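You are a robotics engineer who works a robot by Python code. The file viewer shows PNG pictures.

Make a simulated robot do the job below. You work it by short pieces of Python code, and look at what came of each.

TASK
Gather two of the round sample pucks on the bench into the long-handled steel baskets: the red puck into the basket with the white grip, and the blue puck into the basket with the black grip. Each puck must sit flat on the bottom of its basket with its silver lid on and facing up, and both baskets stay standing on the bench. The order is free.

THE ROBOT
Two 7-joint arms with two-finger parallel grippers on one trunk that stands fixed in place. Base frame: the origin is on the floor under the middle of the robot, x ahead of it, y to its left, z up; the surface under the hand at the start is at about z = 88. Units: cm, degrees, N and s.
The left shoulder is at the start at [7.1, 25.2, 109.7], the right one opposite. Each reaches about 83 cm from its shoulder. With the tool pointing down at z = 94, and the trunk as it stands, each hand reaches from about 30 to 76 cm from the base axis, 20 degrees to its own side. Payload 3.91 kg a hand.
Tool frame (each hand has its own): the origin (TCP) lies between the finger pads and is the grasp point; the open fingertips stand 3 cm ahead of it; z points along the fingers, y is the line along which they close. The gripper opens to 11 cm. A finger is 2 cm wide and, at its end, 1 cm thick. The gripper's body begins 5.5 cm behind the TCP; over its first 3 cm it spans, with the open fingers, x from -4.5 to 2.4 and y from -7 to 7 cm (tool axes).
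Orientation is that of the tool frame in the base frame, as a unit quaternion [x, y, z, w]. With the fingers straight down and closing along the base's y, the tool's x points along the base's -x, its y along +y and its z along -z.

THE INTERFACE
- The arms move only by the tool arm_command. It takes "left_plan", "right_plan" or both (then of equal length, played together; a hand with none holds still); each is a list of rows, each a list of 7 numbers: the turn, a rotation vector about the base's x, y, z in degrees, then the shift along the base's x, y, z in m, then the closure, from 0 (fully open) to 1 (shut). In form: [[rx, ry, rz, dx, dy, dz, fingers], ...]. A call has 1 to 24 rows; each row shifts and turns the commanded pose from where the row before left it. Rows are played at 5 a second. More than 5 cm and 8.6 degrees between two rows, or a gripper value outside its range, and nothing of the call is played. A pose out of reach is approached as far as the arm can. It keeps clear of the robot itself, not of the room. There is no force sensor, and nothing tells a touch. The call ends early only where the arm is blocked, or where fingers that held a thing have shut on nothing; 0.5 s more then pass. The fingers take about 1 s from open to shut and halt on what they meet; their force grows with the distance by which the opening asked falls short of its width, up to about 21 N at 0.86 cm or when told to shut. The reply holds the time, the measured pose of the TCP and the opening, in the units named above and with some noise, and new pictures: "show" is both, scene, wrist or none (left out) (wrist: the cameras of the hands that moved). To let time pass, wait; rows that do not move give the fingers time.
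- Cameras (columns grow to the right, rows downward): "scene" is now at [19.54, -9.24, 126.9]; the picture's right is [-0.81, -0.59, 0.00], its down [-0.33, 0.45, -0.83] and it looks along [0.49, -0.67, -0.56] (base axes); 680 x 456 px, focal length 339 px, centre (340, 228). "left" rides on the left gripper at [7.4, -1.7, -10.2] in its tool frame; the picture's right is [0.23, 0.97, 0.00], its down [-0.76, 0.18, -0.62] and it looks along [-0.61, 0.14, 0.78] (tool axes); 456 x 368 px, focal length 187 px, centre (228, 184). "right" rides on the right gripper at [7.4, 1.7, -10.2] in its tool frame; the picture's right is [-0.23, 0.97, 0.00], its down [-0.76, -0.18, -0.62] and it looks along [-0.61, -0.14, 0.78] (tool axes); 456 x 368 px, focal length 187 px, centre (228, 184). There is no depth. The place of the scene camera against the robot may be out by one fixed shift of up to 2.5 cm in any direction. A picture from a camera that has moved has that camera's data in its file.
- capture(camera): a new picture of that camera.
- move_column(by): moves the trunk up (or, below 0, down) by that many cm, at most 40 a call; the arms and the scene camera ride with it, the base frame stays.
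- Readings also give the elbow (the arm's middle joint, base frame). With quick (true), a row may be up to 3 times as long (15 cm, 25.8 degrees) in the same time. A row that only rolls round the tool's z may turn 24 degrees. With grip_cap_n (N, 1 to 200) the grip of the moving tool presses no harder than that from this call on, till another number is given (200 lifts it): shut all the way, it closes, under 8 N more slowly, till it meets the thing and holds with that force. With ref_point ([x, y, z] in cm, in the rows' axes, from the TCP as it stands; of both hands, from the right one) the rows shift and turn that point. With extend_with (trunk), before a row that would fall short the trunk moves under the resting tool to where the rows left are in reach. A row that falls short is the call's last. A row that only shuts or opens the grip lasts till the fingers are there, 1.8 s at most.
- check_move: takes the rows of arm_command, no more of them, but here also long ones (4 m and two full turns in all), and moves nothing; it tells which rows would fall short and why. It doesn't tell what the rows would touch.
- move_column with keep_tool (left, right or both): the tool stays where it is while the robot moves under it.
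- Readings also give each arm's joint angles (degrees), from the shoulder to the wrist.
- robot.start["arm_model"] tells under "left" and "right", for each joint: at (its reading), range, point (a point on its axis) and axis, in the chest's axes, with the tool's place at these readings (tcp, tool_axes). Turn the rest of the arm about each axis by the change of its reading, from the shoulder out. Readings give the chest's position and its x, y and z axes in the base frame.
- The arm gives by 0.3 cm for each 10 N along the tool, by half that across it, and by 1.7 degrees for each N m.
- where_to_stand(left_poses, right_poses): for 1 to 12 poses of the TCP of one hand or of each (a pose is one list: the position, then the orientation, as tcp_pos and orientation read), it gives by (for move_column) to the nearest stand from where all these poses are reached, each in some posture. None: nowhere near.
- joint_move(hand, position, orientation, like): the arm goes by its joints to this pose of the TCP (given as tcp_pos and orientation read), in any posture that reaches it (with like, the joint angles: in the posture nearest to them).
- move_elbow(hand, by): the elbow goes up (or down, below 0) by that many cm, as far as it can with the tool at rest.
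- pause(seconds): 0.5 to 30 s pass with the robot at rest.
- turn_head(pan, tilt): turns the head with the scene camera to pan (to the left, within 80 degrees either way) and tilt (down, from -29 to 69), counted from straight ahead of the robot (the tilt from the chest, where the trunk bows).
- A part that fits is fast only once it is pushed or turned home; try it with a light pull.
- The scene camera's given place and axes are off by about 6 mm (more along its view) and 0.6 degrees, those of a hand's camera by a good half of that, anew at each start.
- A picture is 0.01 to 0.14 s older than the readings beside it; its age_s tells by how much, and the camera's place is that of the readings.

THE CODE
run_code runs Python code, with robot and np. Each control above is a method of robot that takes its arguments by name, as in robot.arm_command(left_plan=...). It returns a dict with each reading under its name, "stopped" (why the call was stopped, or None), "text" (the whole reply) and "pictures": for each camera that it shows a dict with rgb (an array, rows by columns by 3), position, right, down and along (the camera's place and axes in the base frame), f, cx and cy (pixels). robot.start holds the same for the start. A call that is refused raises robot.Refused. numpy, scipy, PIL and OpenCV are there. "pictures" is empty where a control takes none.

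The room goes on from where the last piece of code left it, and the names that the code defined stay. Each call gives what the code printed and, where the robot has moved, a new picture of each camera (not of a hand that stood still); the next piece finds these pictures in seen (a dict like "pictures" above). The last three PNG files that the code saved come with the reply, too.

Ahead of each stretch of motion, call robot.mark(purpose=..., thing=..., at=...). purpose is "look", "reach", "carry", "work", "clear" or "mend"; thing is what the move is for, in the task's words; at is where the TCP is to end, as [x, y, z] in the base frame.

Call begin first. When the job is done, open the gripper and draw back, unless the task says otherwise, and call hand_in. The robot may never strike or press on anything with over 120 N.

Request:
begin()

```text
The code runs in /workdir/runs/start0.
clock: 0.0
left_tcp_pos: [42.93, -4.78, 117.42]
left_orientation: [0.0, 1.0, -0.001, 0.0]
left_finger_gap: 11.0
left_joint angles: [147.3, 1.9, -76.8, 77.0, -65.2, 108.3, -97.5]
left_elbow: [36.22, 23.2, 125.92]
right_tcp_pos: [34.78, -42.39, 114.82]
right_orientation: [-0.001, 1.0, 0.0, -0.001]
right_finger_gap: 11.01
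right_joint angles: [38.6, 116.5, 17.9, 112.8, 125.4, -102.2, 28.9]
right_elbow: [7.71, -54.47, 125.52]
trunk travel left (down, up): [-36.1, 15.3]
chest position: [5.42, -0.03, 110.78]
chest axes: [[0.8662, 0.0003, -0.4997], [-0.0004, 1.0, 0.0], [0.4997, 0.0002, 0.8662]]
head pan, tilt: [-54.1, 34.0]
at 0 s; pictures: scene, right, left
```

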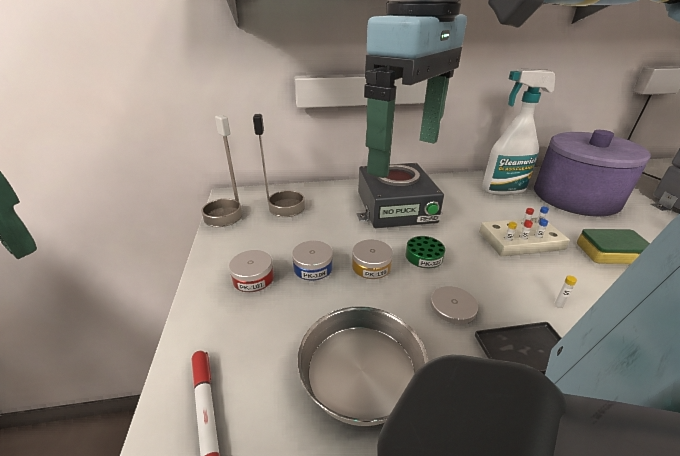

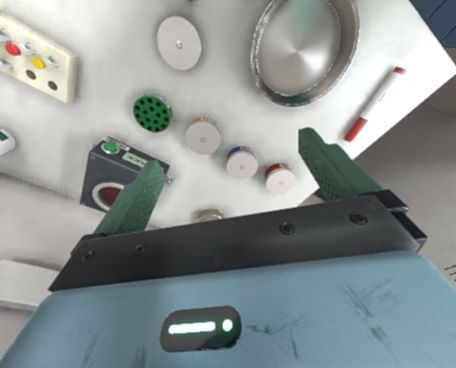

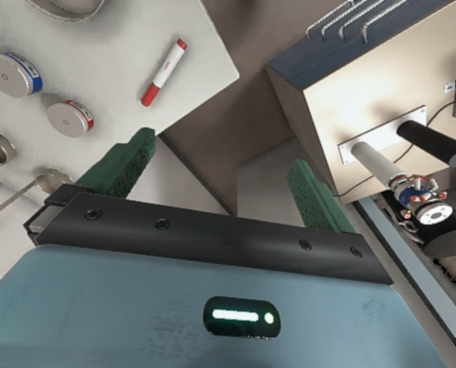

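```python
from PIL import Image
import cv2
print(robot.start.keys())
for k,p in robot.start['pictures'].items():
    print(k,{a:b for a,b in p.items() if a!='rgb'})
print(robot.start['arm_model'])
def crop(p,box,s,name):
    im=Image.fromarray(np.asarray(p['rgb']).astype(np.uint8)).crop(box)
    im=im.resize((im.width*s,im.height*s),Image.BICUBIC); im.save(name)
P0=robot.start['pictures']
crop(P0['scene'],(180,100,360,310),6,'a.png')
crop(P0['right'],(120,80,320,240),6,'b.png')
crop(P0['left'],(0,30,160,230),6,'c.png')
```

```text
dict_keys(['stopped', 'text', 'clock', 'left_tcp_pos', 'left_orientation', 'left_finger_gap', 'left_joint angles', 'left_elbow', 'right_tcp_pos', 'right_orientation', 'right_finger_gap', 'right_joint angles', 'right_elbow', 'trunk travel left (down, up)', 'chest position', 'chest axes', 'head pan, tilt', 'pictures', 'arm_model'])
scene {'position': array([ 19.54,  -9.24, 126.9 ]), 'right': array([-0.8101, -0.5862,  0.    ]), 'down': array([-0.3282,  0.4536, -0.8286]), 'along': array([ 0.4858, -0.6713, -0.5599]), 'f': 339.1, 'cx': 340.0, 'cy': 228.0, 'age_s': 0.024}
right {'position': array([ 27.34, -40.6 , 125.03]), 'right': array([2.269e-01, 9.740e-01, 3.000e-04]), 'down': array([ 0.7614, -0.1776,  0.6236]), 'along': array([ 0.6073, -0.1413, -0.7818]), 'f': 186.9, 'cx': 228.0, 'cy': 184.0, 'age_s': 0.022}
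left {'position': array([ 35.66,  -6.4 , 127.6 ]), 'right': array([-2.288e-01,  9.735e-01, -8.000e-04]), 'down': array([0.7609, 0.1793, 0.6236]), 'along': array([ 0.6072,  0.1422, -0.7817]), 'f': 186.9, 'cx': 228.0, 'cy': 184.0, 'age_s': 0.023}
{'left': {'at': [147.3, 1.87, -76.81, 76.99, -65.24, 108.33, -97.51], 'range': [[-66.0, 170.0], [-23.0, 147.0], [-147.0, 147.0], [2.0, 144.0], [-164.0, 164.0], [-115.0, 115.0], [-172.0, 172.0]], 'point': [[2.0, 18.2, 0.0], [2.0, 25.2, 0.0], [7.39, 25.53, 8.4], [19.45, 23.37, 28.44], [20.67, 14.87, 34.1], [19.65, -4.78, 41.11], [22.4, -4.78, 36.34]], 'axis': [[0.0, -1.0, 0.0], [-0.8415, 0.0, 0.5403], [-0.54, -0.0327, -0.841], [0.8233, -0.2281, -0.5198], [0.0487, 0.9407, -0.3356], [0.8584, 0.1324, 0.4957], [-0.5001, 0.0006, 0.866]], 'slides': [False, False, False, False, False, False, False], 'tcp': [29.15, -4.79, 24.65], 'tool_axes': [[-0.866, -0.0018, -0.5001], [-0.0012, 1.0, -0.0014], [0.5001, -0.0006, -0.866]]}, 'right': {'at': [38.62, 116.47, 17.89, 112.8, 125.43, -102.21, 28.92], 'range': [[-66.0, 170.0], [-23.0, 147.0], [-147.0, 147.0], [2.0, 144.0], [-164.0, 164.0], [-115.0, 115.0], [-172.0, 172.0]], 'point': [[2.0, -18.2, 0.0], [2.0, -25.2, 0.0], [-0.78, -34.14, 3.48], [-5.54, -54.58, 14.02], [0.59, -52.24, 21.92], [13.86, -42.36, 34.68], [16.61, -42.36, 29.92]], 'axis': [[0.0, -1.0, 0.0], [-0.7813, 0.0, -0.6241], [-0.2782, -0.8952, 0.3483], [-0.7717, 0.4242, 0.4738], [0.635, 0.4732, 0.6107], [0.419, -0.875, 0.2424], [0.5001, -0.0005, -0.8659]], 'slides': [False, False, False, False, False, False, False], 'tcp': [23.36, -42.37, 18.23], 'tool_axes': [[-0.8659, -0.0005, -0.5001], [-0.0002, 1.0, -0.0007], [0.5001, -0.0005, -0.8659]]}}
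at 0 s; pictures: a.png, b.png, c.png
```

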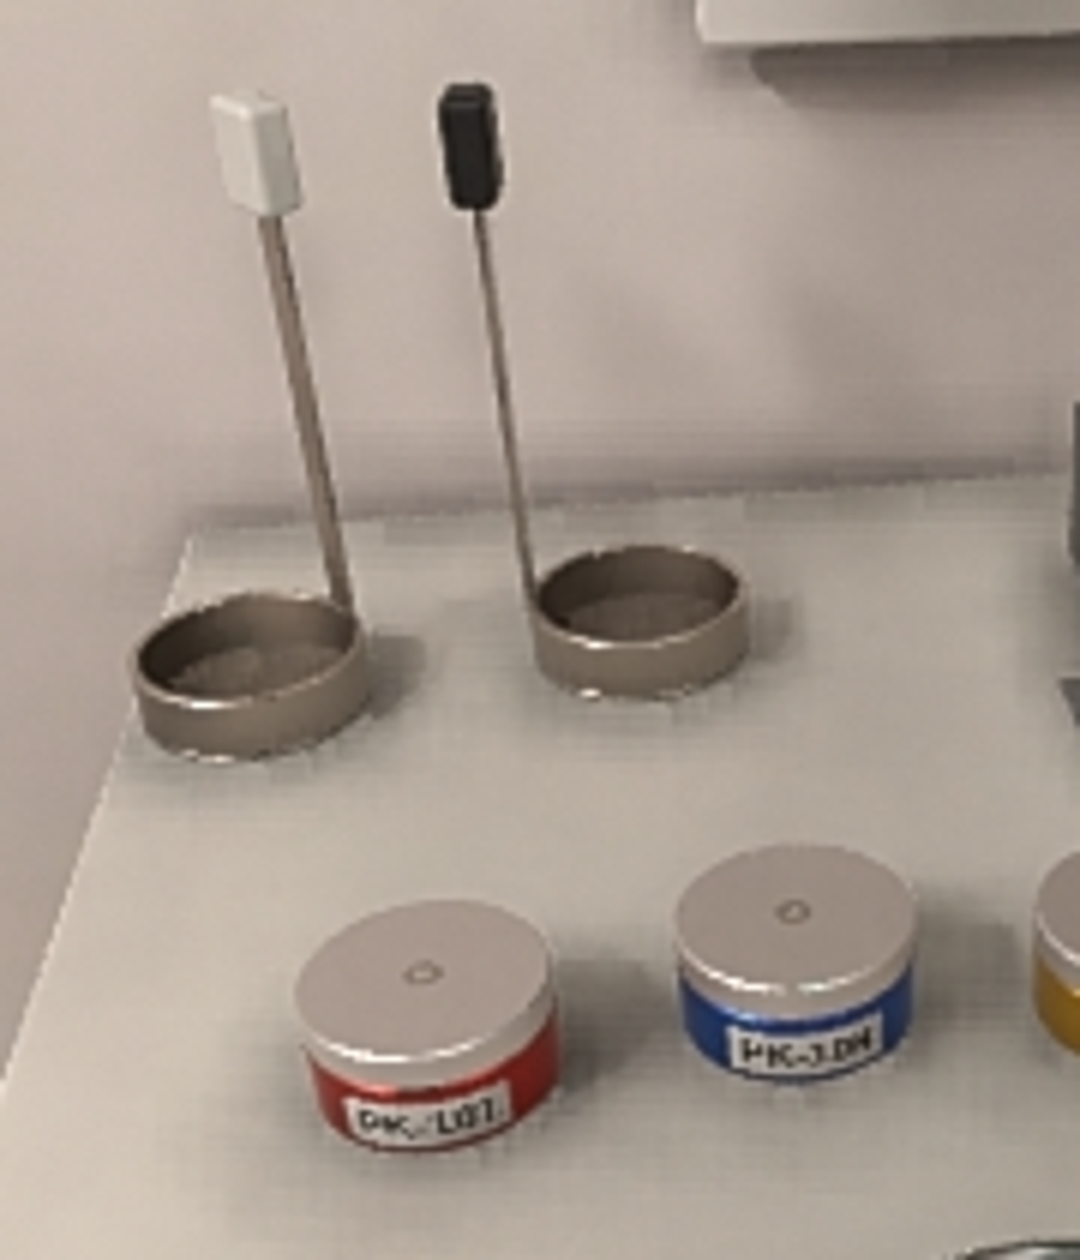

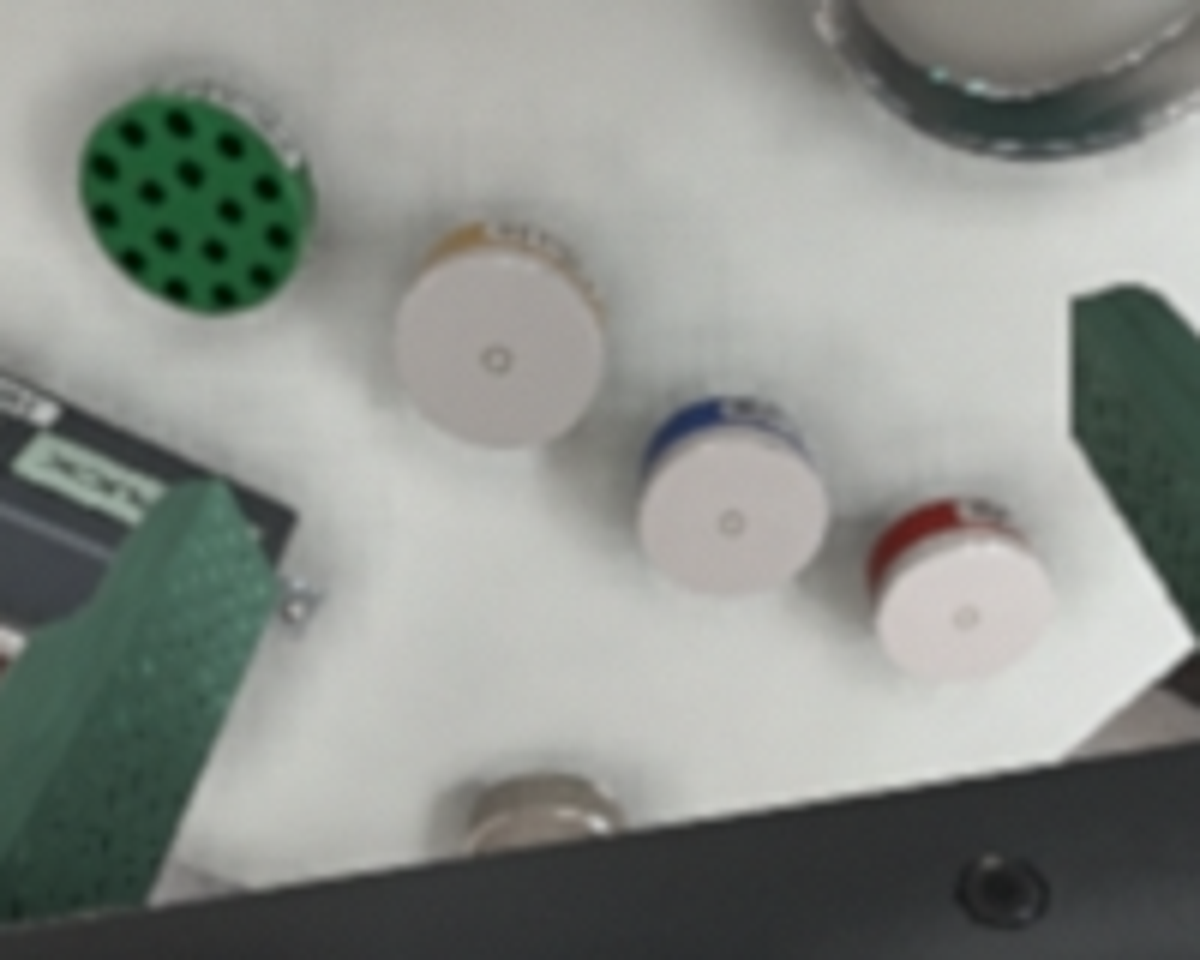

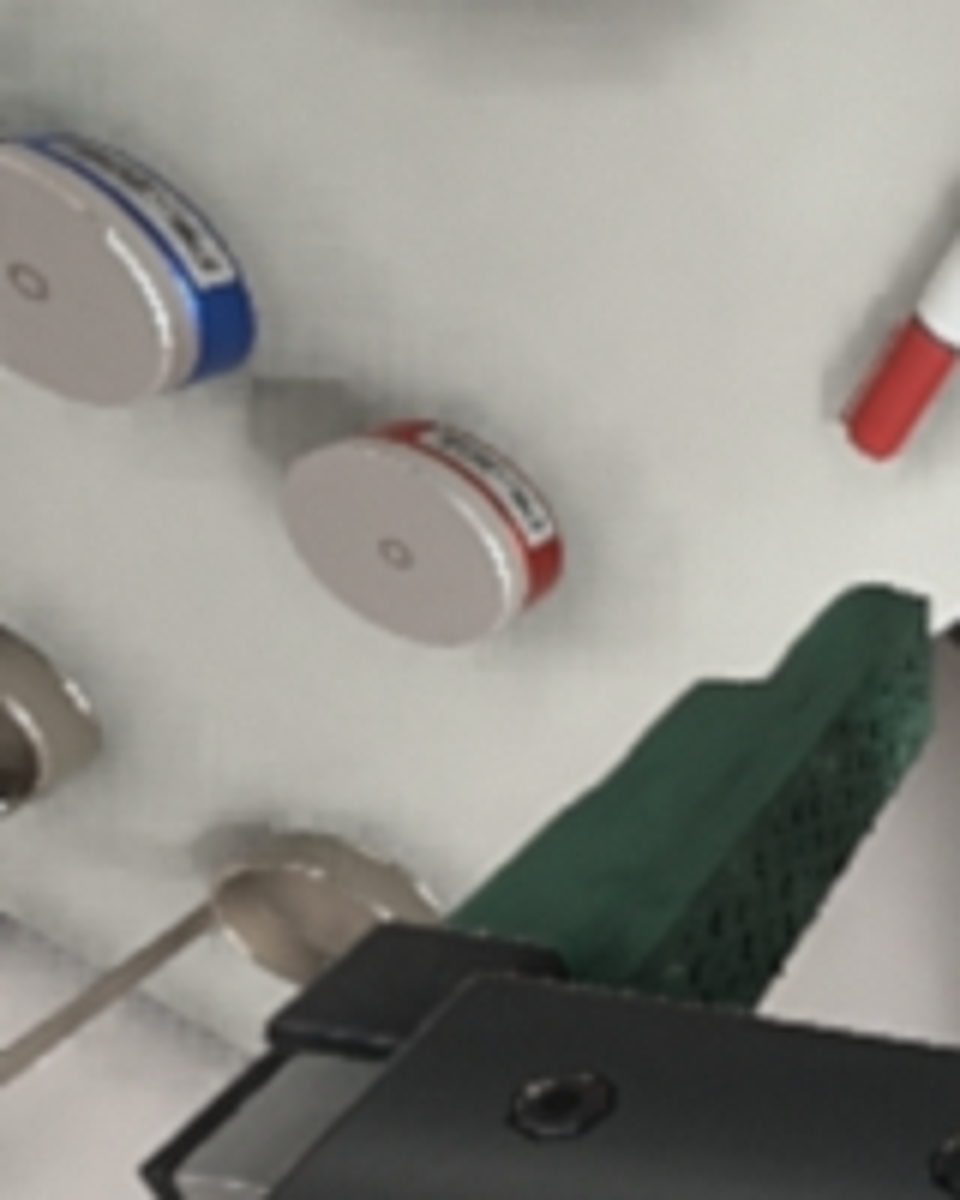

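```python
from scipy.spatial.transform import Rotation as Rot
from scipy.optimize import least_squares
def avg(cam,n=8):
    ps=[robot.capture(camera=cam)['pictures'][cam] for _ in range(n)]
    p=dict(ps[0]); p['rgb']=np.mean([np.asarray(q['rgb'],float) for q in ps],0)
    for k in ['position','right','down','along']: p[k]=np.mean([q[k] for q in ps],0)
    return p
def ray(p,u,v):
    d=np.array(p['along'])+np.array(p['right'])*(u-p['cx'])/p['f']+np.array(p['down'])*(v-p['cy'])/p['f']
    return np.array(p['position']),d/np.linalg.norm(d)
def onz(p,u,v,z):
    o,d=ray(p,u,v); return o+d*(z-o[2])/d[2]
def proj(p,X):
    D=np.asarray(X,float)-p['position']; w=D@p['along']
    return np.stack([p['cx']+p['f']*(D@p['right'])/w,p['cy']+p['f']*(D@p['down'])/w],-1)
def tri(rs):
    A=np.zeros((3,3));b=np.zeros(3)
    for o,d in rs:
        M=np.eye(3)-np.outer(d,d);A+=M;b+=M@o
    X=np.linalg.solve(A,b)
    return X,[float(np.linalg.norm(np.cross(X-o,d)).round(2)) for o,d in rs]
np.set_printoptions(precision=2,suppress=True)
A0={c:avg(c) for c in ['scene','left','right']}
S,L,R=A0['scene'],A0['left'],A0['right']
red=[ray(S,180+422/6,100+972/6),ray(R,120+965/6,80+618/6),ray(L,395/6,30+552/6)]
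blue=[ray(S,180+793/6,100+911/6),ray(R,120+732/6,80+523/6),ray(L,28/6,30+283/6)]
for r in (red,blue):
    print(tri(r),tri(r[1:]),tri(r[:2]),tri(r[::2]))
crop(S,(190,170,320,240),10,'a.png')
crop(S,(0,0,680,456),2,'b.png')
crop(S,(220,230,350,300),10,'c.png')
```

```text
(array([ 56.08, -34.8 ,  91.35]), [0.39, 0.08, 0.35]) (array([ 56.26, -34.73,  90.92]), [0.06, 0.06]) (array([ 55.72, -34.86,  91.85]), [0.13, 0.13]) (array([ 56.07, -34.75,  91.44]), [0.37, 0.37])
(array([ 49.86, -42.77,  91.26]), [0.41, 0.12, 0.35]) (array([ 50.06, -42.74,  90.8 ]), [0.02, 0.02]) (array([ 49.37, -42.66,  91.94]), [0.08, 0.08]) (array([ 50.19, -43.25,  90.82]), [0.36, 0.36])
at 0 s; pictures: a.png, b.png, c.png
```

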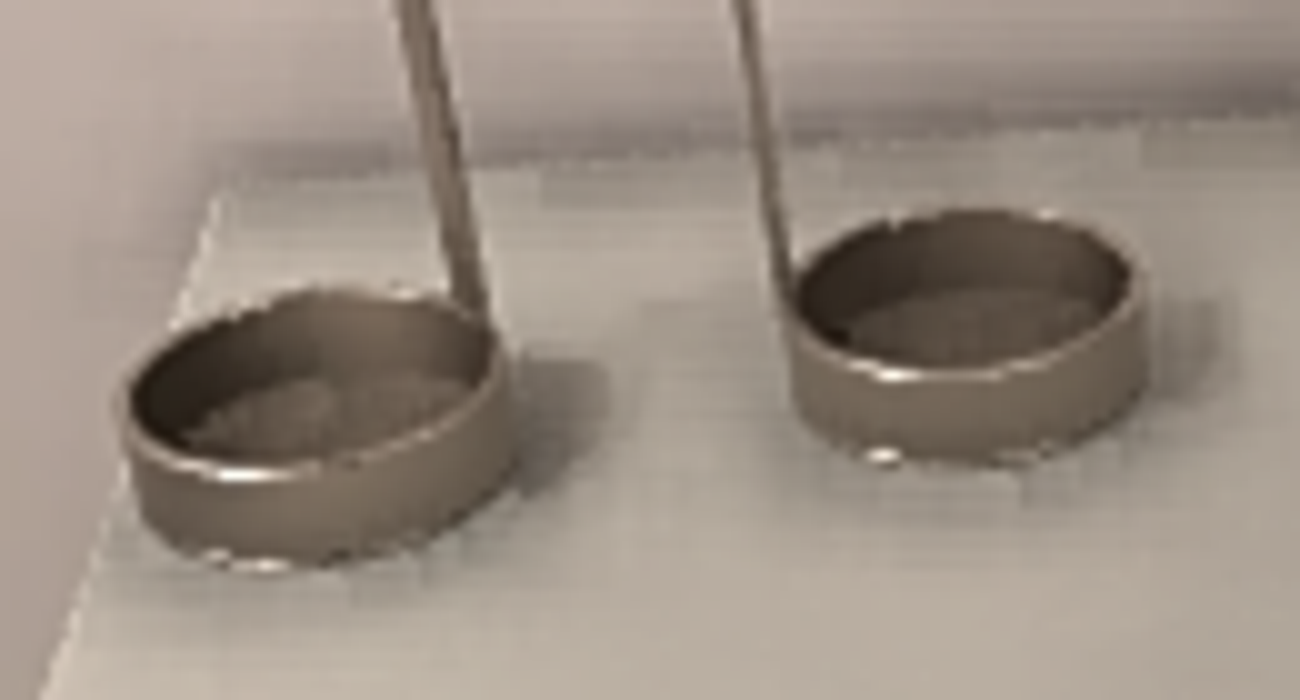

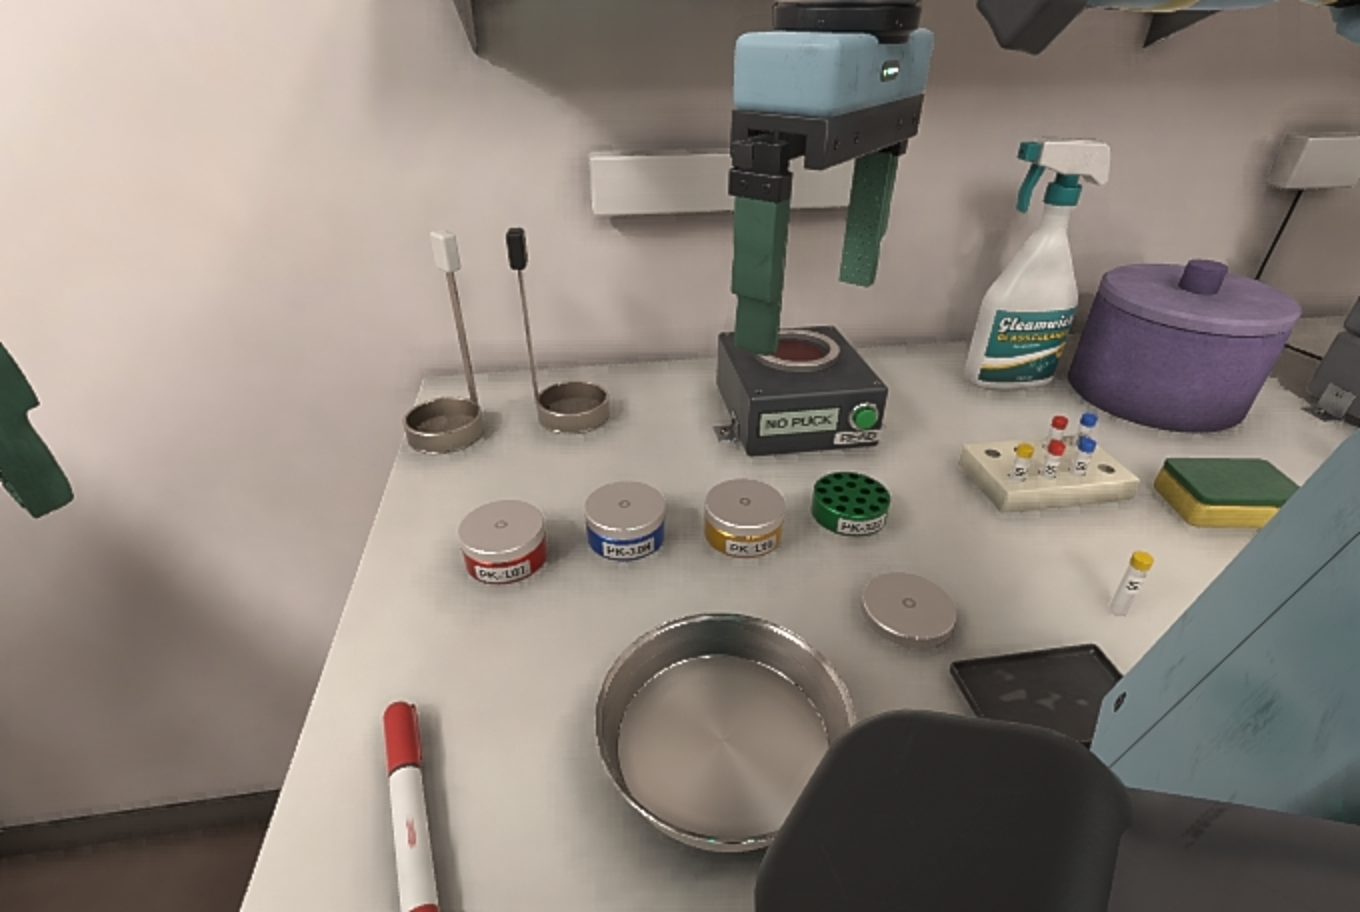

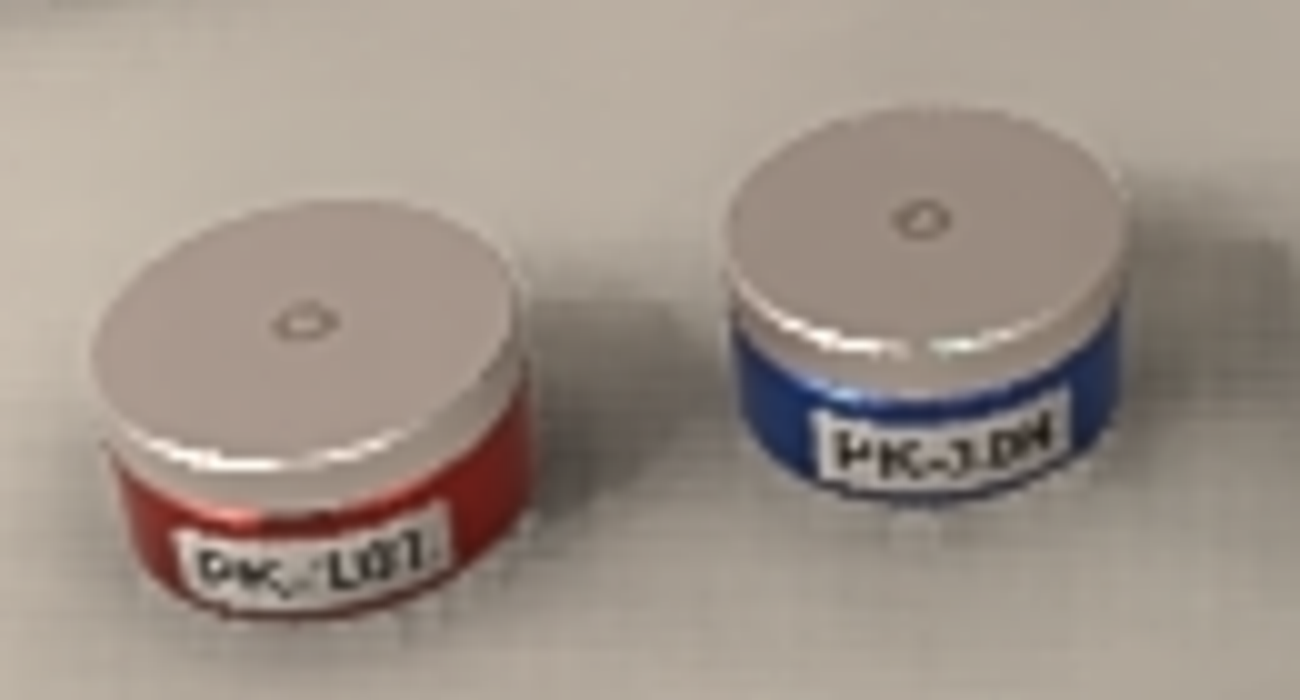

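```python
crop(R,(0,0,456,368),3,'a.png'); crop(L,(0,0,456,368),3,'b.png')
for X in [(35.78,-35.89,111.82),(33.78,-35.89,111.82),(35.78,-47.89,111.82),(33.78,-47.89,111.82),(43.93,-10.28,114.42),(41.93,-10.28,114.42),(41.93,-11.28,114.42),(56.26,-34.73,90.92),(50.06,-42.74,90.8)]:
    print(X,proj(S,X)*2)
def circfit(P):
    P=np.array(P)[:,:2]
    r=least_squares(lambda q:np.linalg.norm(P-q[:2],axis=1)-q[2],[*P.mean(0),3]); return r.x,np.abs(r.fun).max().round(2)
redtop=[(90,355),(150,258),(250,210),(350,197),(450,220),(522,305),(480,395),(380,452),(260,468),(140,440)]
bluetop=[(725,240),(770,155),(850,115),(930,105),(1040,130),(1128,220),(1080,305),(980,345),(860,345),(770,310)]
for z in (90.9,91.4):
  for pts in (redtop,bluetop):
    print(z,circfit([onz(S,220+u/10,230+v/10,z) for u,v in pts]))
wb=[(120,410),(160,350),(230,312),(330,287),(420,292),(503,345),(470,405),(380,455),(250,478),(160,462)]
bb=[(785,310),(820,255),(890,220),(980,207),(1060,218),(1143,275),(1100,335),(1000,372),(900,376),(820,355)]
for z in (89.5,90,90.5):
  for pts in (wb,bb):
    print(z,circfit([onz(S,190+u/10,170+v/10,z) for u,v in pts]))
for uv in [(211,189),(122,455),(490,170)]: print(onz(S,*uv,88))
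```

```text
(35.78, -35.89, 111.82) [728.87 358.44]
(33.78, -35.89, 111.82) [763.35 368.97]
(35.78, -47.89, 111.82) [832.4  289.71]
(33.78, -47.89, 111.82) [862.59 296.58]
(43.93, -10.28, 114.42) [ 15.19 520.73]
(41.93, -10.28, 114.42) [ 39.59 548.1 ]
(41.93, -11.28, 114.42) [ 82.61 528.89]
(56.26, -34.73, 90.92) [497.76 532.31]
(50.06, -42.74, 90.8) [620.03 511.41]
90.9 (array([ 56.7 , -35.52,   3.49]), np.float64(0.11))
90.9 (array([ 50.23, -43.63,   3.41]), np.float64(0.17))
91.4 (array([ 56.18, -35.16,   3.44]), np.float64(0.11))
91.4 (array([ 49.8 , -43.15,   3.36]), np.float64(0.16))
89.5 (array([ 77.35, -45.37,   3.98]), np.float64(0.11))
89.5 (array([ 68.67, -56.47,   3.94]), np.float64(0.12))
90 (array([ 76.58, -44.89,   3.92]), np.float64(0.11))
90 (array([ 68.01, -55.84,   3.88]), np.float64(0.12))
90.5 (array([ 75.81, -44.41,   3.87]), np.float64(0.11))
90.5 (array([ 67.35, -55.21,   3.83]), np.float64(0.11))
[ 89.18 -51.14  88.  ]
[47.   -8.92 88.  ]
[  36.62 -103.02   88.  ]
at 0 s; pictures: a.png, b.png
```

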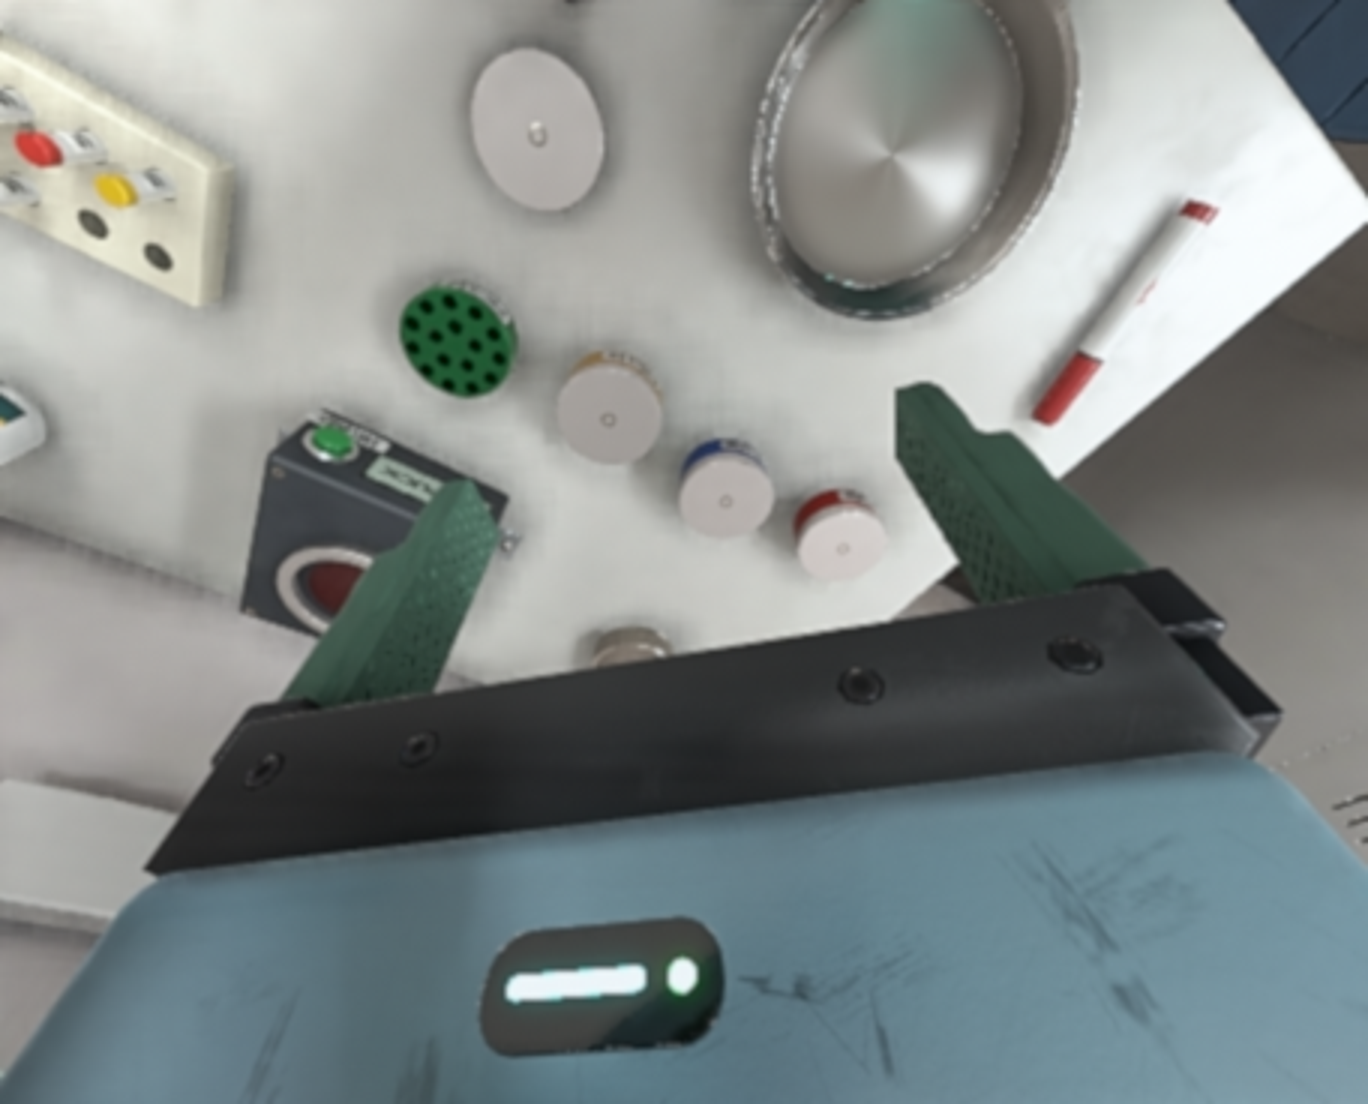

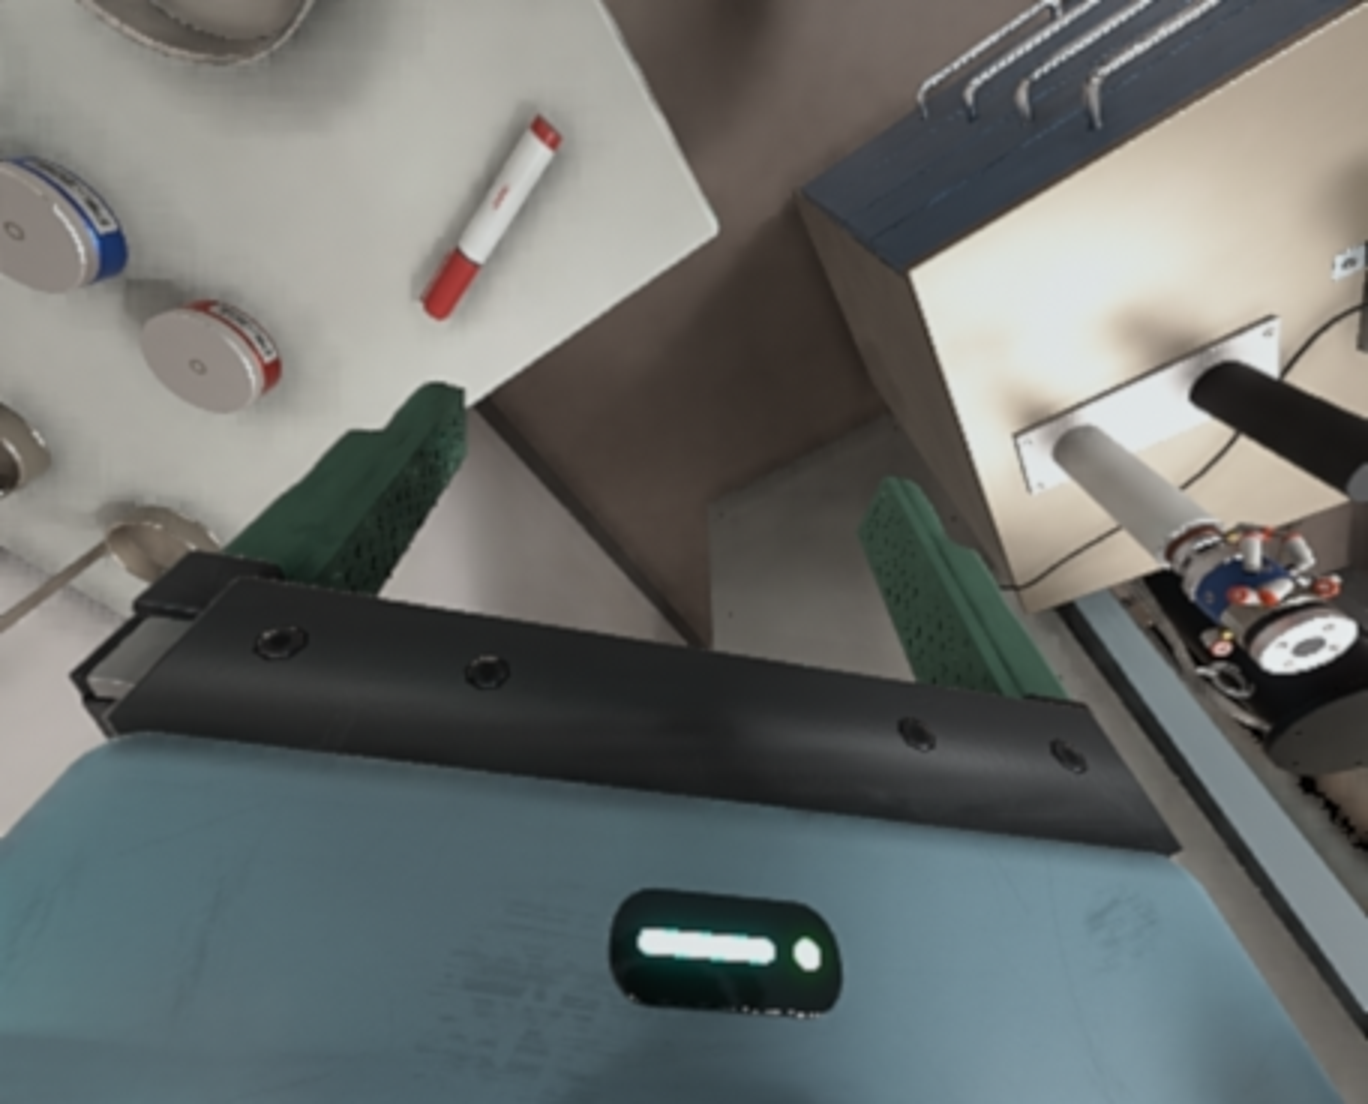

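```python
def adj(p,q):
    o=dict(p); Rm=Rot.from_rotvec(np.radians(q[3:6])).as_matrix()
    o['position']=p['position']+q[:3]
    for k in ['right','down','along']: o[k]=Rm@p[k]
    return o
obs={ 'red':{'scene':(250.5,262.2),'right':(120+965/6,80+618/6),'left':(395/6,30+552/6)},
 'blue':{'scene':(312.2,251.9),'right':(120+732/6,80+523/6),'left':(28/6,30+283/6)},
 'yel':{'scene':(744.5/2,501.5/2),'right':(120+497/6,80+359/6)},
 'lid':{'scene':(909/2,603/2),'right':(537.5/3,133/3)},
 'corner':{'right':(1372/3,217/3),'left':(720/3,232/3)},
 'pen1':{'scene':(405/2,766/2),'right':(1090/3,357/3),'left':(467/3,257/3)},
 'pen2':{'right':(1198/3,217/3),'left':(544/3,139/3)},
}
known=[('scene',(35.78,-35.89,111.82),(736/2,346/2)),('scene',(33.78,-35.89,111.82),(772/2,355/2)),('scene',(35.78,-47.89,111.82),(839/2,281/2)),('scene',(33.78,-47.89,111.82),(871/2,287/2))]
names=list(obs); cams=['scene','left','right']
X0=np.concatenate([tri([ray(A0[c],*uv) for c,uv in obs[n].items()])[0] for n in names])
def res(q):
    C={c:adj(A0[c],q[6*i:6*i+6]) for i,c in enumerate(cams)}
    r=[q[:3]/1.5,q[3:6]/0.5,q[6:9]/.25,q[9:12]/.3,q[12:15]/.25,q[15:18]/.3]
    for j,n in enumerate(names):
        for c,uv in obs[n].items(): r.append((proj(C[c],q[18+3*j:21+3*j])-uv)/(0.3 if j<4 else 1.5))
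    for c,X,uv in known: r.append((proj(C[c],X)-uv)/1.5)
    return np.concatenate(r)
sol=least_squares(res,np.r_[np.zeros(18),X0]); q=sol.x
print(q[:18].reshape(3,6)); print(dict(zip(names,q[18:].reshape(-1,3)))); print(sol.fun)
C0={c:adj(A0[c],q[6*i:6*i+6]) for i,c in enumerate(cams)}; S1=C0['scene']
zt=q[20]
for pts in (redtop,bluetop): print(circfit([onz(S1,220+u/10,230+v/10,zt) for u,v in pts]))
def overlay(p,box,s,name,circs=(),lines=()):
    im=Image.fromarray(np.asarray(p['rgb']).astype(np.uint8)).crop(box)
    im=np.array(im.resize((im.width*s,im.height*s),Image.BICUBIC))
    t=np.linspace(0,2*np.pi,60)
    for (x,y,z,r) in circs:
        uv=(proj(p,np.c_[x+r*np.cos(t),y+r*np.sin(t),z+0*t])-box[:2])*s
        for a in uv: cv2.circle(im,(int(round(a[0])),int(round(a[1]))),1,(0,255,0),-1)
    for a,b in lines:
        uv=(proj(p,np.array([a,b]))-box[:2])*s
        cv2.line(im,tuple(int(v) for v in uv[0]),tuple(int(v) for v in uv[1]),(255,0,255),1)
    Image.fromarray(im).save(name)
Xr,Xb=q[18:21],q[21:24]
overlay(S1,(220,230,350,300),10,'a.png',[(*X[:2],X[2]-d,3.35) for X in (Xr,Xb) for d in (0,1.1,3.2)])
```

```text
[[ 0.15  0.4  -0.69 -0.24  0.09  0.13]
 [-0.03  0.04  0.1  -0.02 -0.03 -0.11]
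 [ 0.12  0.03 -0.16  0.04 -0.    0.06]]
{'red': array([ 56.16, -34.69,  91.06]), 'blue': array([ 49.94, -42.66,  91.01]), 'yel': array([ 41.93, -48.93,  91.02]), 'lid': array([ 26.88, -48.15,  88.81]), 'corner': array([41.37, -2.79, 87.3 ]), 'pen1': array([ 45.92, -17.91,  88.96]), 'pen2': array([ 38.81, -13.66,  88.75])}
[ 0.1   0.26 -0.46 -0.49  0.18  0.26 -0.14  0.16  0.39 -0.08 -0.09 -0.36
  0.49  0.11 -0.63  0.13 -0.    0.21  0.38 -0.22  0.18 -0.58  0.11  0.58
 -0.58  0.08 -0.29  0.21 -0.04 -0.45 -0.06 -0.03 -0.03 -0.07  0.22  0.04
  0.11  0.16  0.01 -0.35 -0.21  0.35  0.26  0.33  0.23  0.74 -0.09 -0.09
 -0.01  0.37  0.2  -0.33  0.18 -0.02 -0.21  0.42  0.11 -0.27 -0.41 -0.02]
(array([ 56.03, -34.62,   3.41]), np.float64(0.1))
(array([ 49.76, -42.59,   3.35]), np.float64(0.15))
at 0 s; pictures: a.png
```

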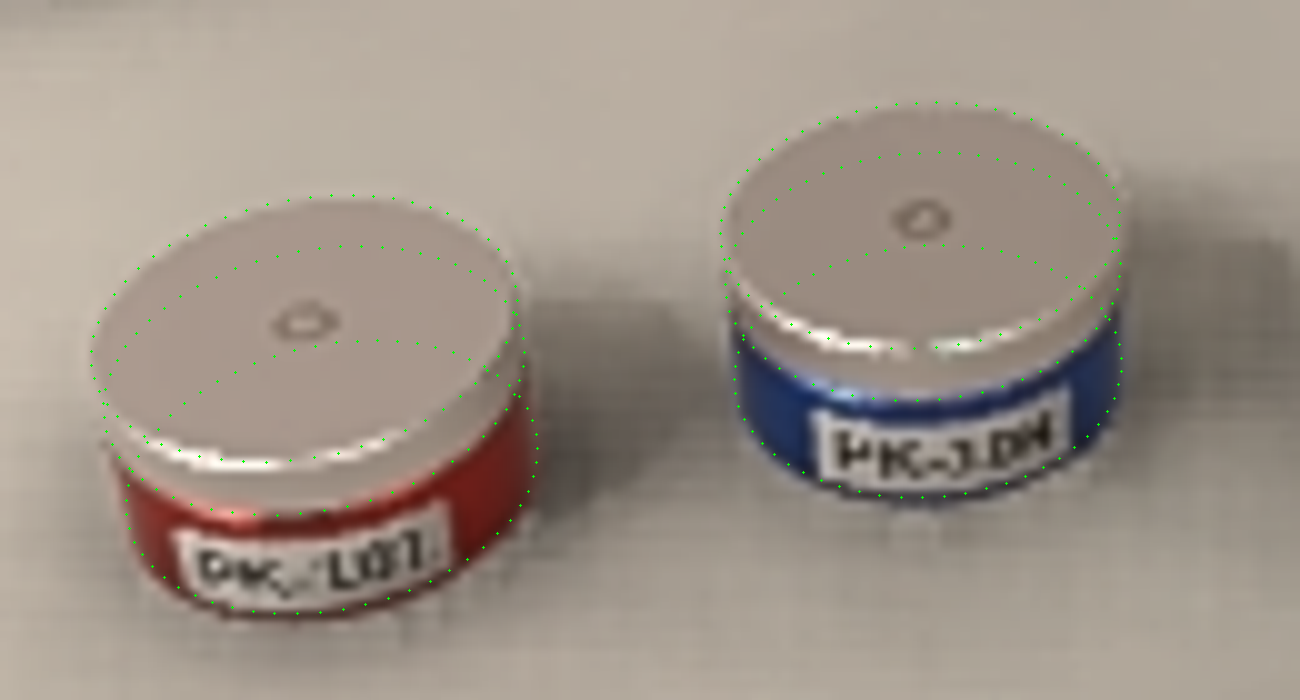

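```python
ZT=87.7
wbot=[(140,510),(165,548),(220,566),(290,572),(380,555),(450,520),(505,470)]
bbot=[(797,410),(830,445),(890,464),(970,467),(1050,452),(1110,420),(1143,378)]
for pts in (wbot,bbot): print('bot',circfit([onz(S1,190+u/10,170+v/10,ZT) for u,v in pts]))
for z in (89.9,90.1,90.3):
  for pts in (wb,bb):
    print(z,circfit([onz(S1,190+u/10,170+v/10,z) for u,v in pts]))
ZR=90.1
W=circfit([onz(S1,190+u/10,170+v/10,ZR) for u,v in wb])[0]
B=circfit([onz(S1,190+u/10,170+v/10,ZR) for u,v in bb])[0]
hw=onz(S1,190+47.0,170+31.2,ZR); hb=onz(S1,190+78.8,170+29.8,ZR)
print(hw,hb,hw[:2]-W[:2],hb[:2]-B[:2])
for h,uvs in ((hw,[(180+270/6,100+215/6),(180+248/6,100+98/6)]),(hb,[(180+478/6,100+208/6),(180+466/6,100+90/6)])):
    for uv in uvs: print(tri([ray(S1,*uv),(h,np.array([0,0,1.]))]))
cs=[(*W[:2],ZR,W[2]),(*W[:2],ZT,W[2]),(*B[:2],ZR,B[2]),(*B[:2],ZT,B[2])]
ls=[(hw,hw+[0,0,19]),(hb,hb+[0,0,19])]
overlay(S1,(190,100,320,240),8,'a.png',cs,ls)
overlay(C0['left'],(0,120,100,230),10,'b.png',cs,ls)
overlay(C0['right'],(180,180,260,240),10,'c.png',cs,ls)
```

```text
bot (array([ 75.88, -43.73,   3.76]), np.float64(0.11))
bot (array([ 67.66, -54.84,   3.89]), np.float64(0.04))
89.9 (array([ 75.94, -44.01,   3.87]), np.float64(0.13))
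89.9 (array([ 67.59, -54.9 ,   3.84]), np.float64(0.11))
90.1 (array([ 75.63, -43.82,   3.85]), np.float64(0.13))
90.1 (array([ 67.33, -54.64,   3.82]), np.float64(0.11))
90.3 (array([ 75.32, -43.63,   3.83]), np.float64(0.13))
90.3 (array([ 67.06, -54.39,   3.8 ]), np.float64(0.11))
[ 75.19 -47.6   90.1 ] [ 70.13 -52.1   90.1 ] [-0.44 -3.78] [2.8  2.54]
(array([ 75.17, -47.63, 104.47]), [0.04, 0.04])
(array([ 75.17, -47.63, 108.17]), [0.04, 0.04])
(array([ 70.17, -52.05, 104.52]), [0.07, 0.07])
(array([ 70.14, -52.09, 108.26]), [0.01, 0.01])
at 0 s; pictures: a.png, b.png, c.png
```

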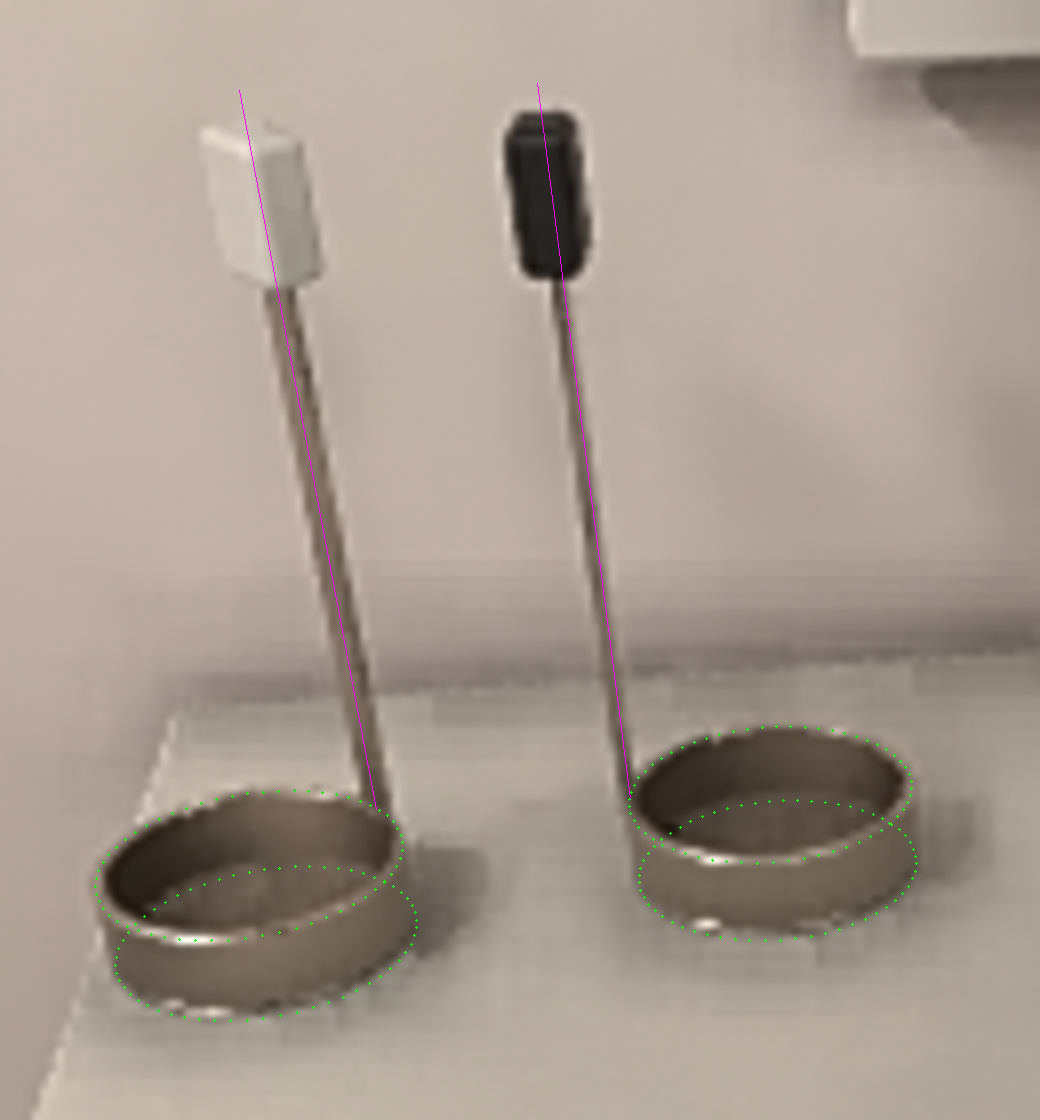

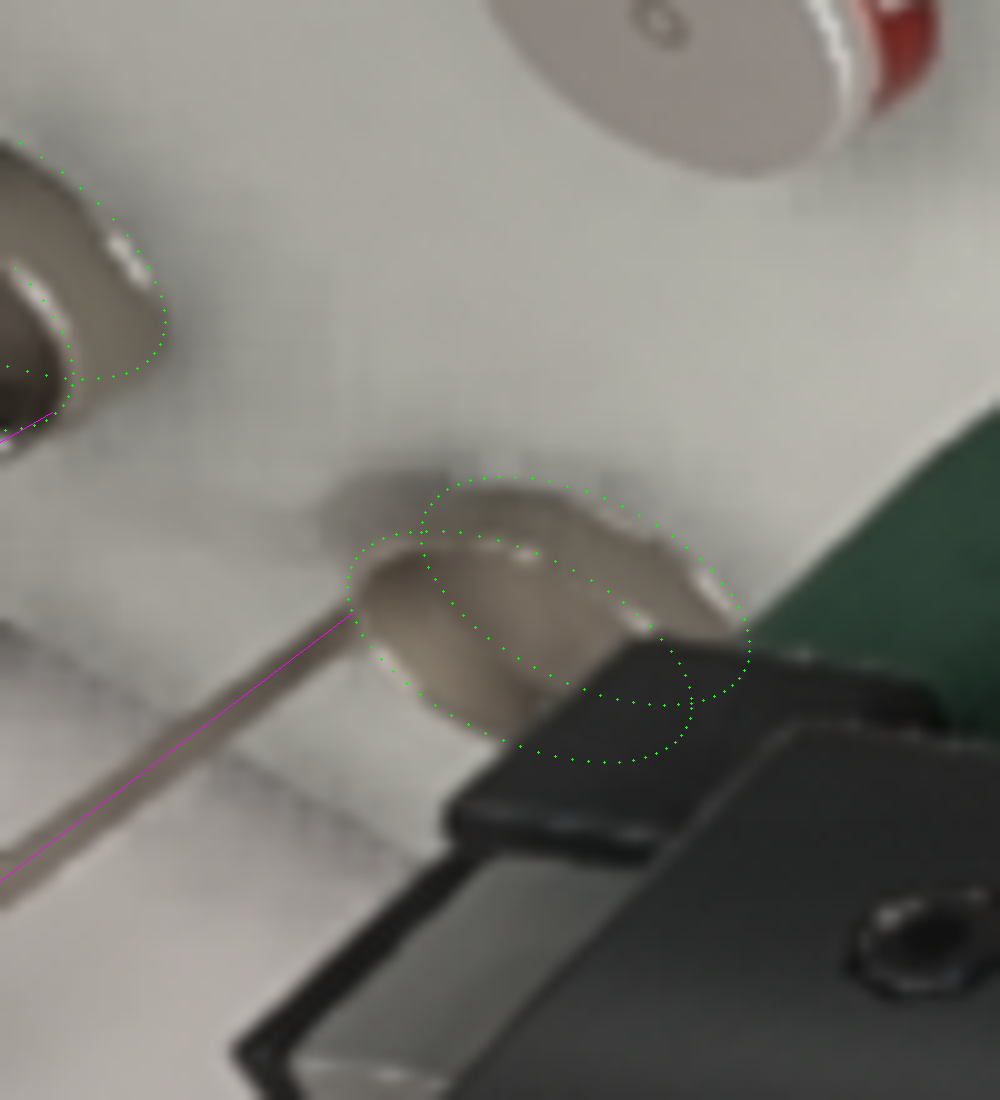

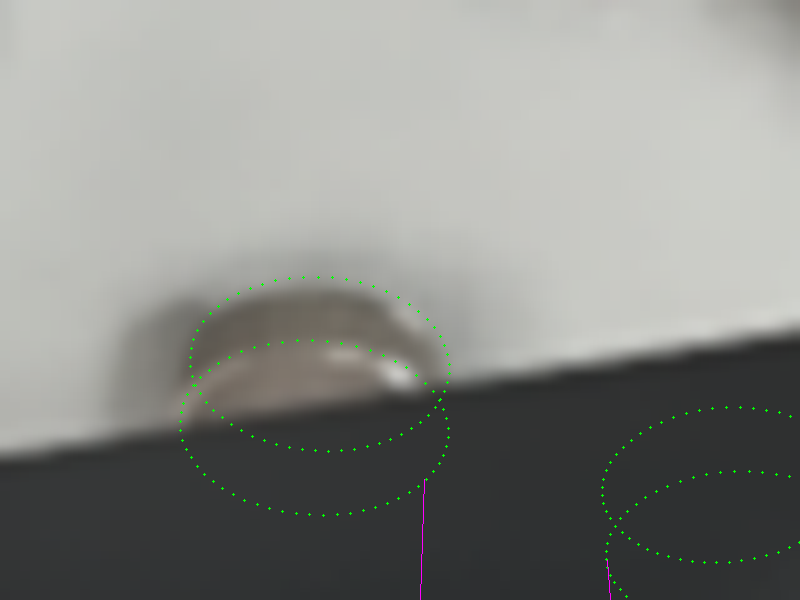

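```python
bs=[(597,720),(620,660),(670,622),(730,614),(790,635),(840,680),(610,770),(660,825),(720,848)]
br=[(752,160),(770,75),(810,5),(765,255),(810,305),(880,320),(960,295),(1030,220),(1075,120),(1075,30)]
for z in (91.5,92,92.5,93,93.5):
    print(z,circfit([onz(S1,u/2,v/2,z) for u,v in bs]),circfit([onz(C0['right'],u/3,v/3,z) for u,v in br]))
print('cam',proj(S1,R['position'])*2)
print('reader',[onz(S1,u/2,v/2,ZT) for u,v in [(752,455),(882,445),(718,385)]])
def ori(h,t):
    h,t=np.radians([h,t]); z=np.array([np.sin(t)*np.cos(h),np.sin(t)*np.sin(h),-np.cos(t)]); y=np.array([-np.sin(h),np.cos(h),0])
    return Rot.from_matrix(np.c_[np.cross(y,z),y,z])
cur={'p':np.array(robot.start['right_tcp_pos'],float),'R':Rot.from_quat(robot.start['right_orientation']),'c':0.0}
def rows_for(poses):
    p,Rr=cur['p'],cur['R'];out=[]
    for P,Q,c in poses:
        out.append([*map(float,(Q*Rr.inv()).as_rotvec(degrees=True)),*map(float,(np.array(P)-p)/100),float(c)]);p,Rr=np.array(P,float),Q
    return out
for t in (30,35,40):
    poses=[((46,-42.7,99),ori(5,28),.2),((48.8,-42.7,92.3),ori(5,28),.2),((50,-43,99),ori(5,28),.2),((66.4,-54.8,97),ori(0,28),.2),((66.4,-54.8,93),ori(0,28),.2),((60,-54.8,101),ori(0,28),.2),
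      ((52,-30,100),ori(-50,t),.2),((55.2,-33.6,92.2),ori(-50,t),.2),((57,-33,98),ori(-50,t),.2),((74.9,-42.7,97),ori(-50,t),.2),((74.9,-42.7,93),ori(-50,t),.2)]
    print(t,robot.check_move(right_plan=rows_for(poses))['text'])
```

```text
91.5 (array([ 31.93, -30.47,   7.57]), np.float64(0.17)) (array([ 31.91, -30.42,   7.67]), np.float64(0.16))
92 (array([ 31.76, -30.16,   7.46]), np.float64(0.17)) (array([ 31.84, -30.57,   7.55]), np.float64(0.16))
92.5 (array([ 31.58, -29.85,   7.35]), np.float64(0.17)) (array([ 31.78, -30.72,   7.44]), np.float64(0.16))
93 (array([ 31.4 , -29.54,   7.24]), np.float64(0.16)) (array([ 31.71, -30.87,   7.32]), np.float64(0.16))
93.5 (array([ 31.23, -29.23,   7.13]), np.float64(0.16)) (array([ 31.64, -31.03,   7.21]), np.float64(0.15))
cam [1008.93   39.24]
reader [array([ 47.46, -59.78,  87.7 ]), array([ 37.48, -69.46,  87.7 ]), array([ 58.61, -70.42,  87.7 ])]
30 right hand would fall short: row 10, 11 (row 10: joint 2 at its end (1 is at the shoulder); short by 2.5 cm and 0.0 degrees; another posture of the arm reaches the last pose; with extend_with the robot looks for a place from which the rows are in reach)
35 right hand would fall short: row 10, 11 (row 10: joint 2 at its end (1 is at the shoulder); short by 1.6 cm and 0.0 degrees; another posture of the arm reaches the last pose; with extend_with the robot looks for a place from which the rows are in reach)
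40 right hand would fall short: row 10, 11 (row 10: joint 2 at its end (1 is at the shoulder); short by 0.8 cm and 0.0 degrees; another posture of the arm reaches the last pose; with extend_with the robot looks for a place from which the rows are in reach)
at 0 s; pictures: scene
```

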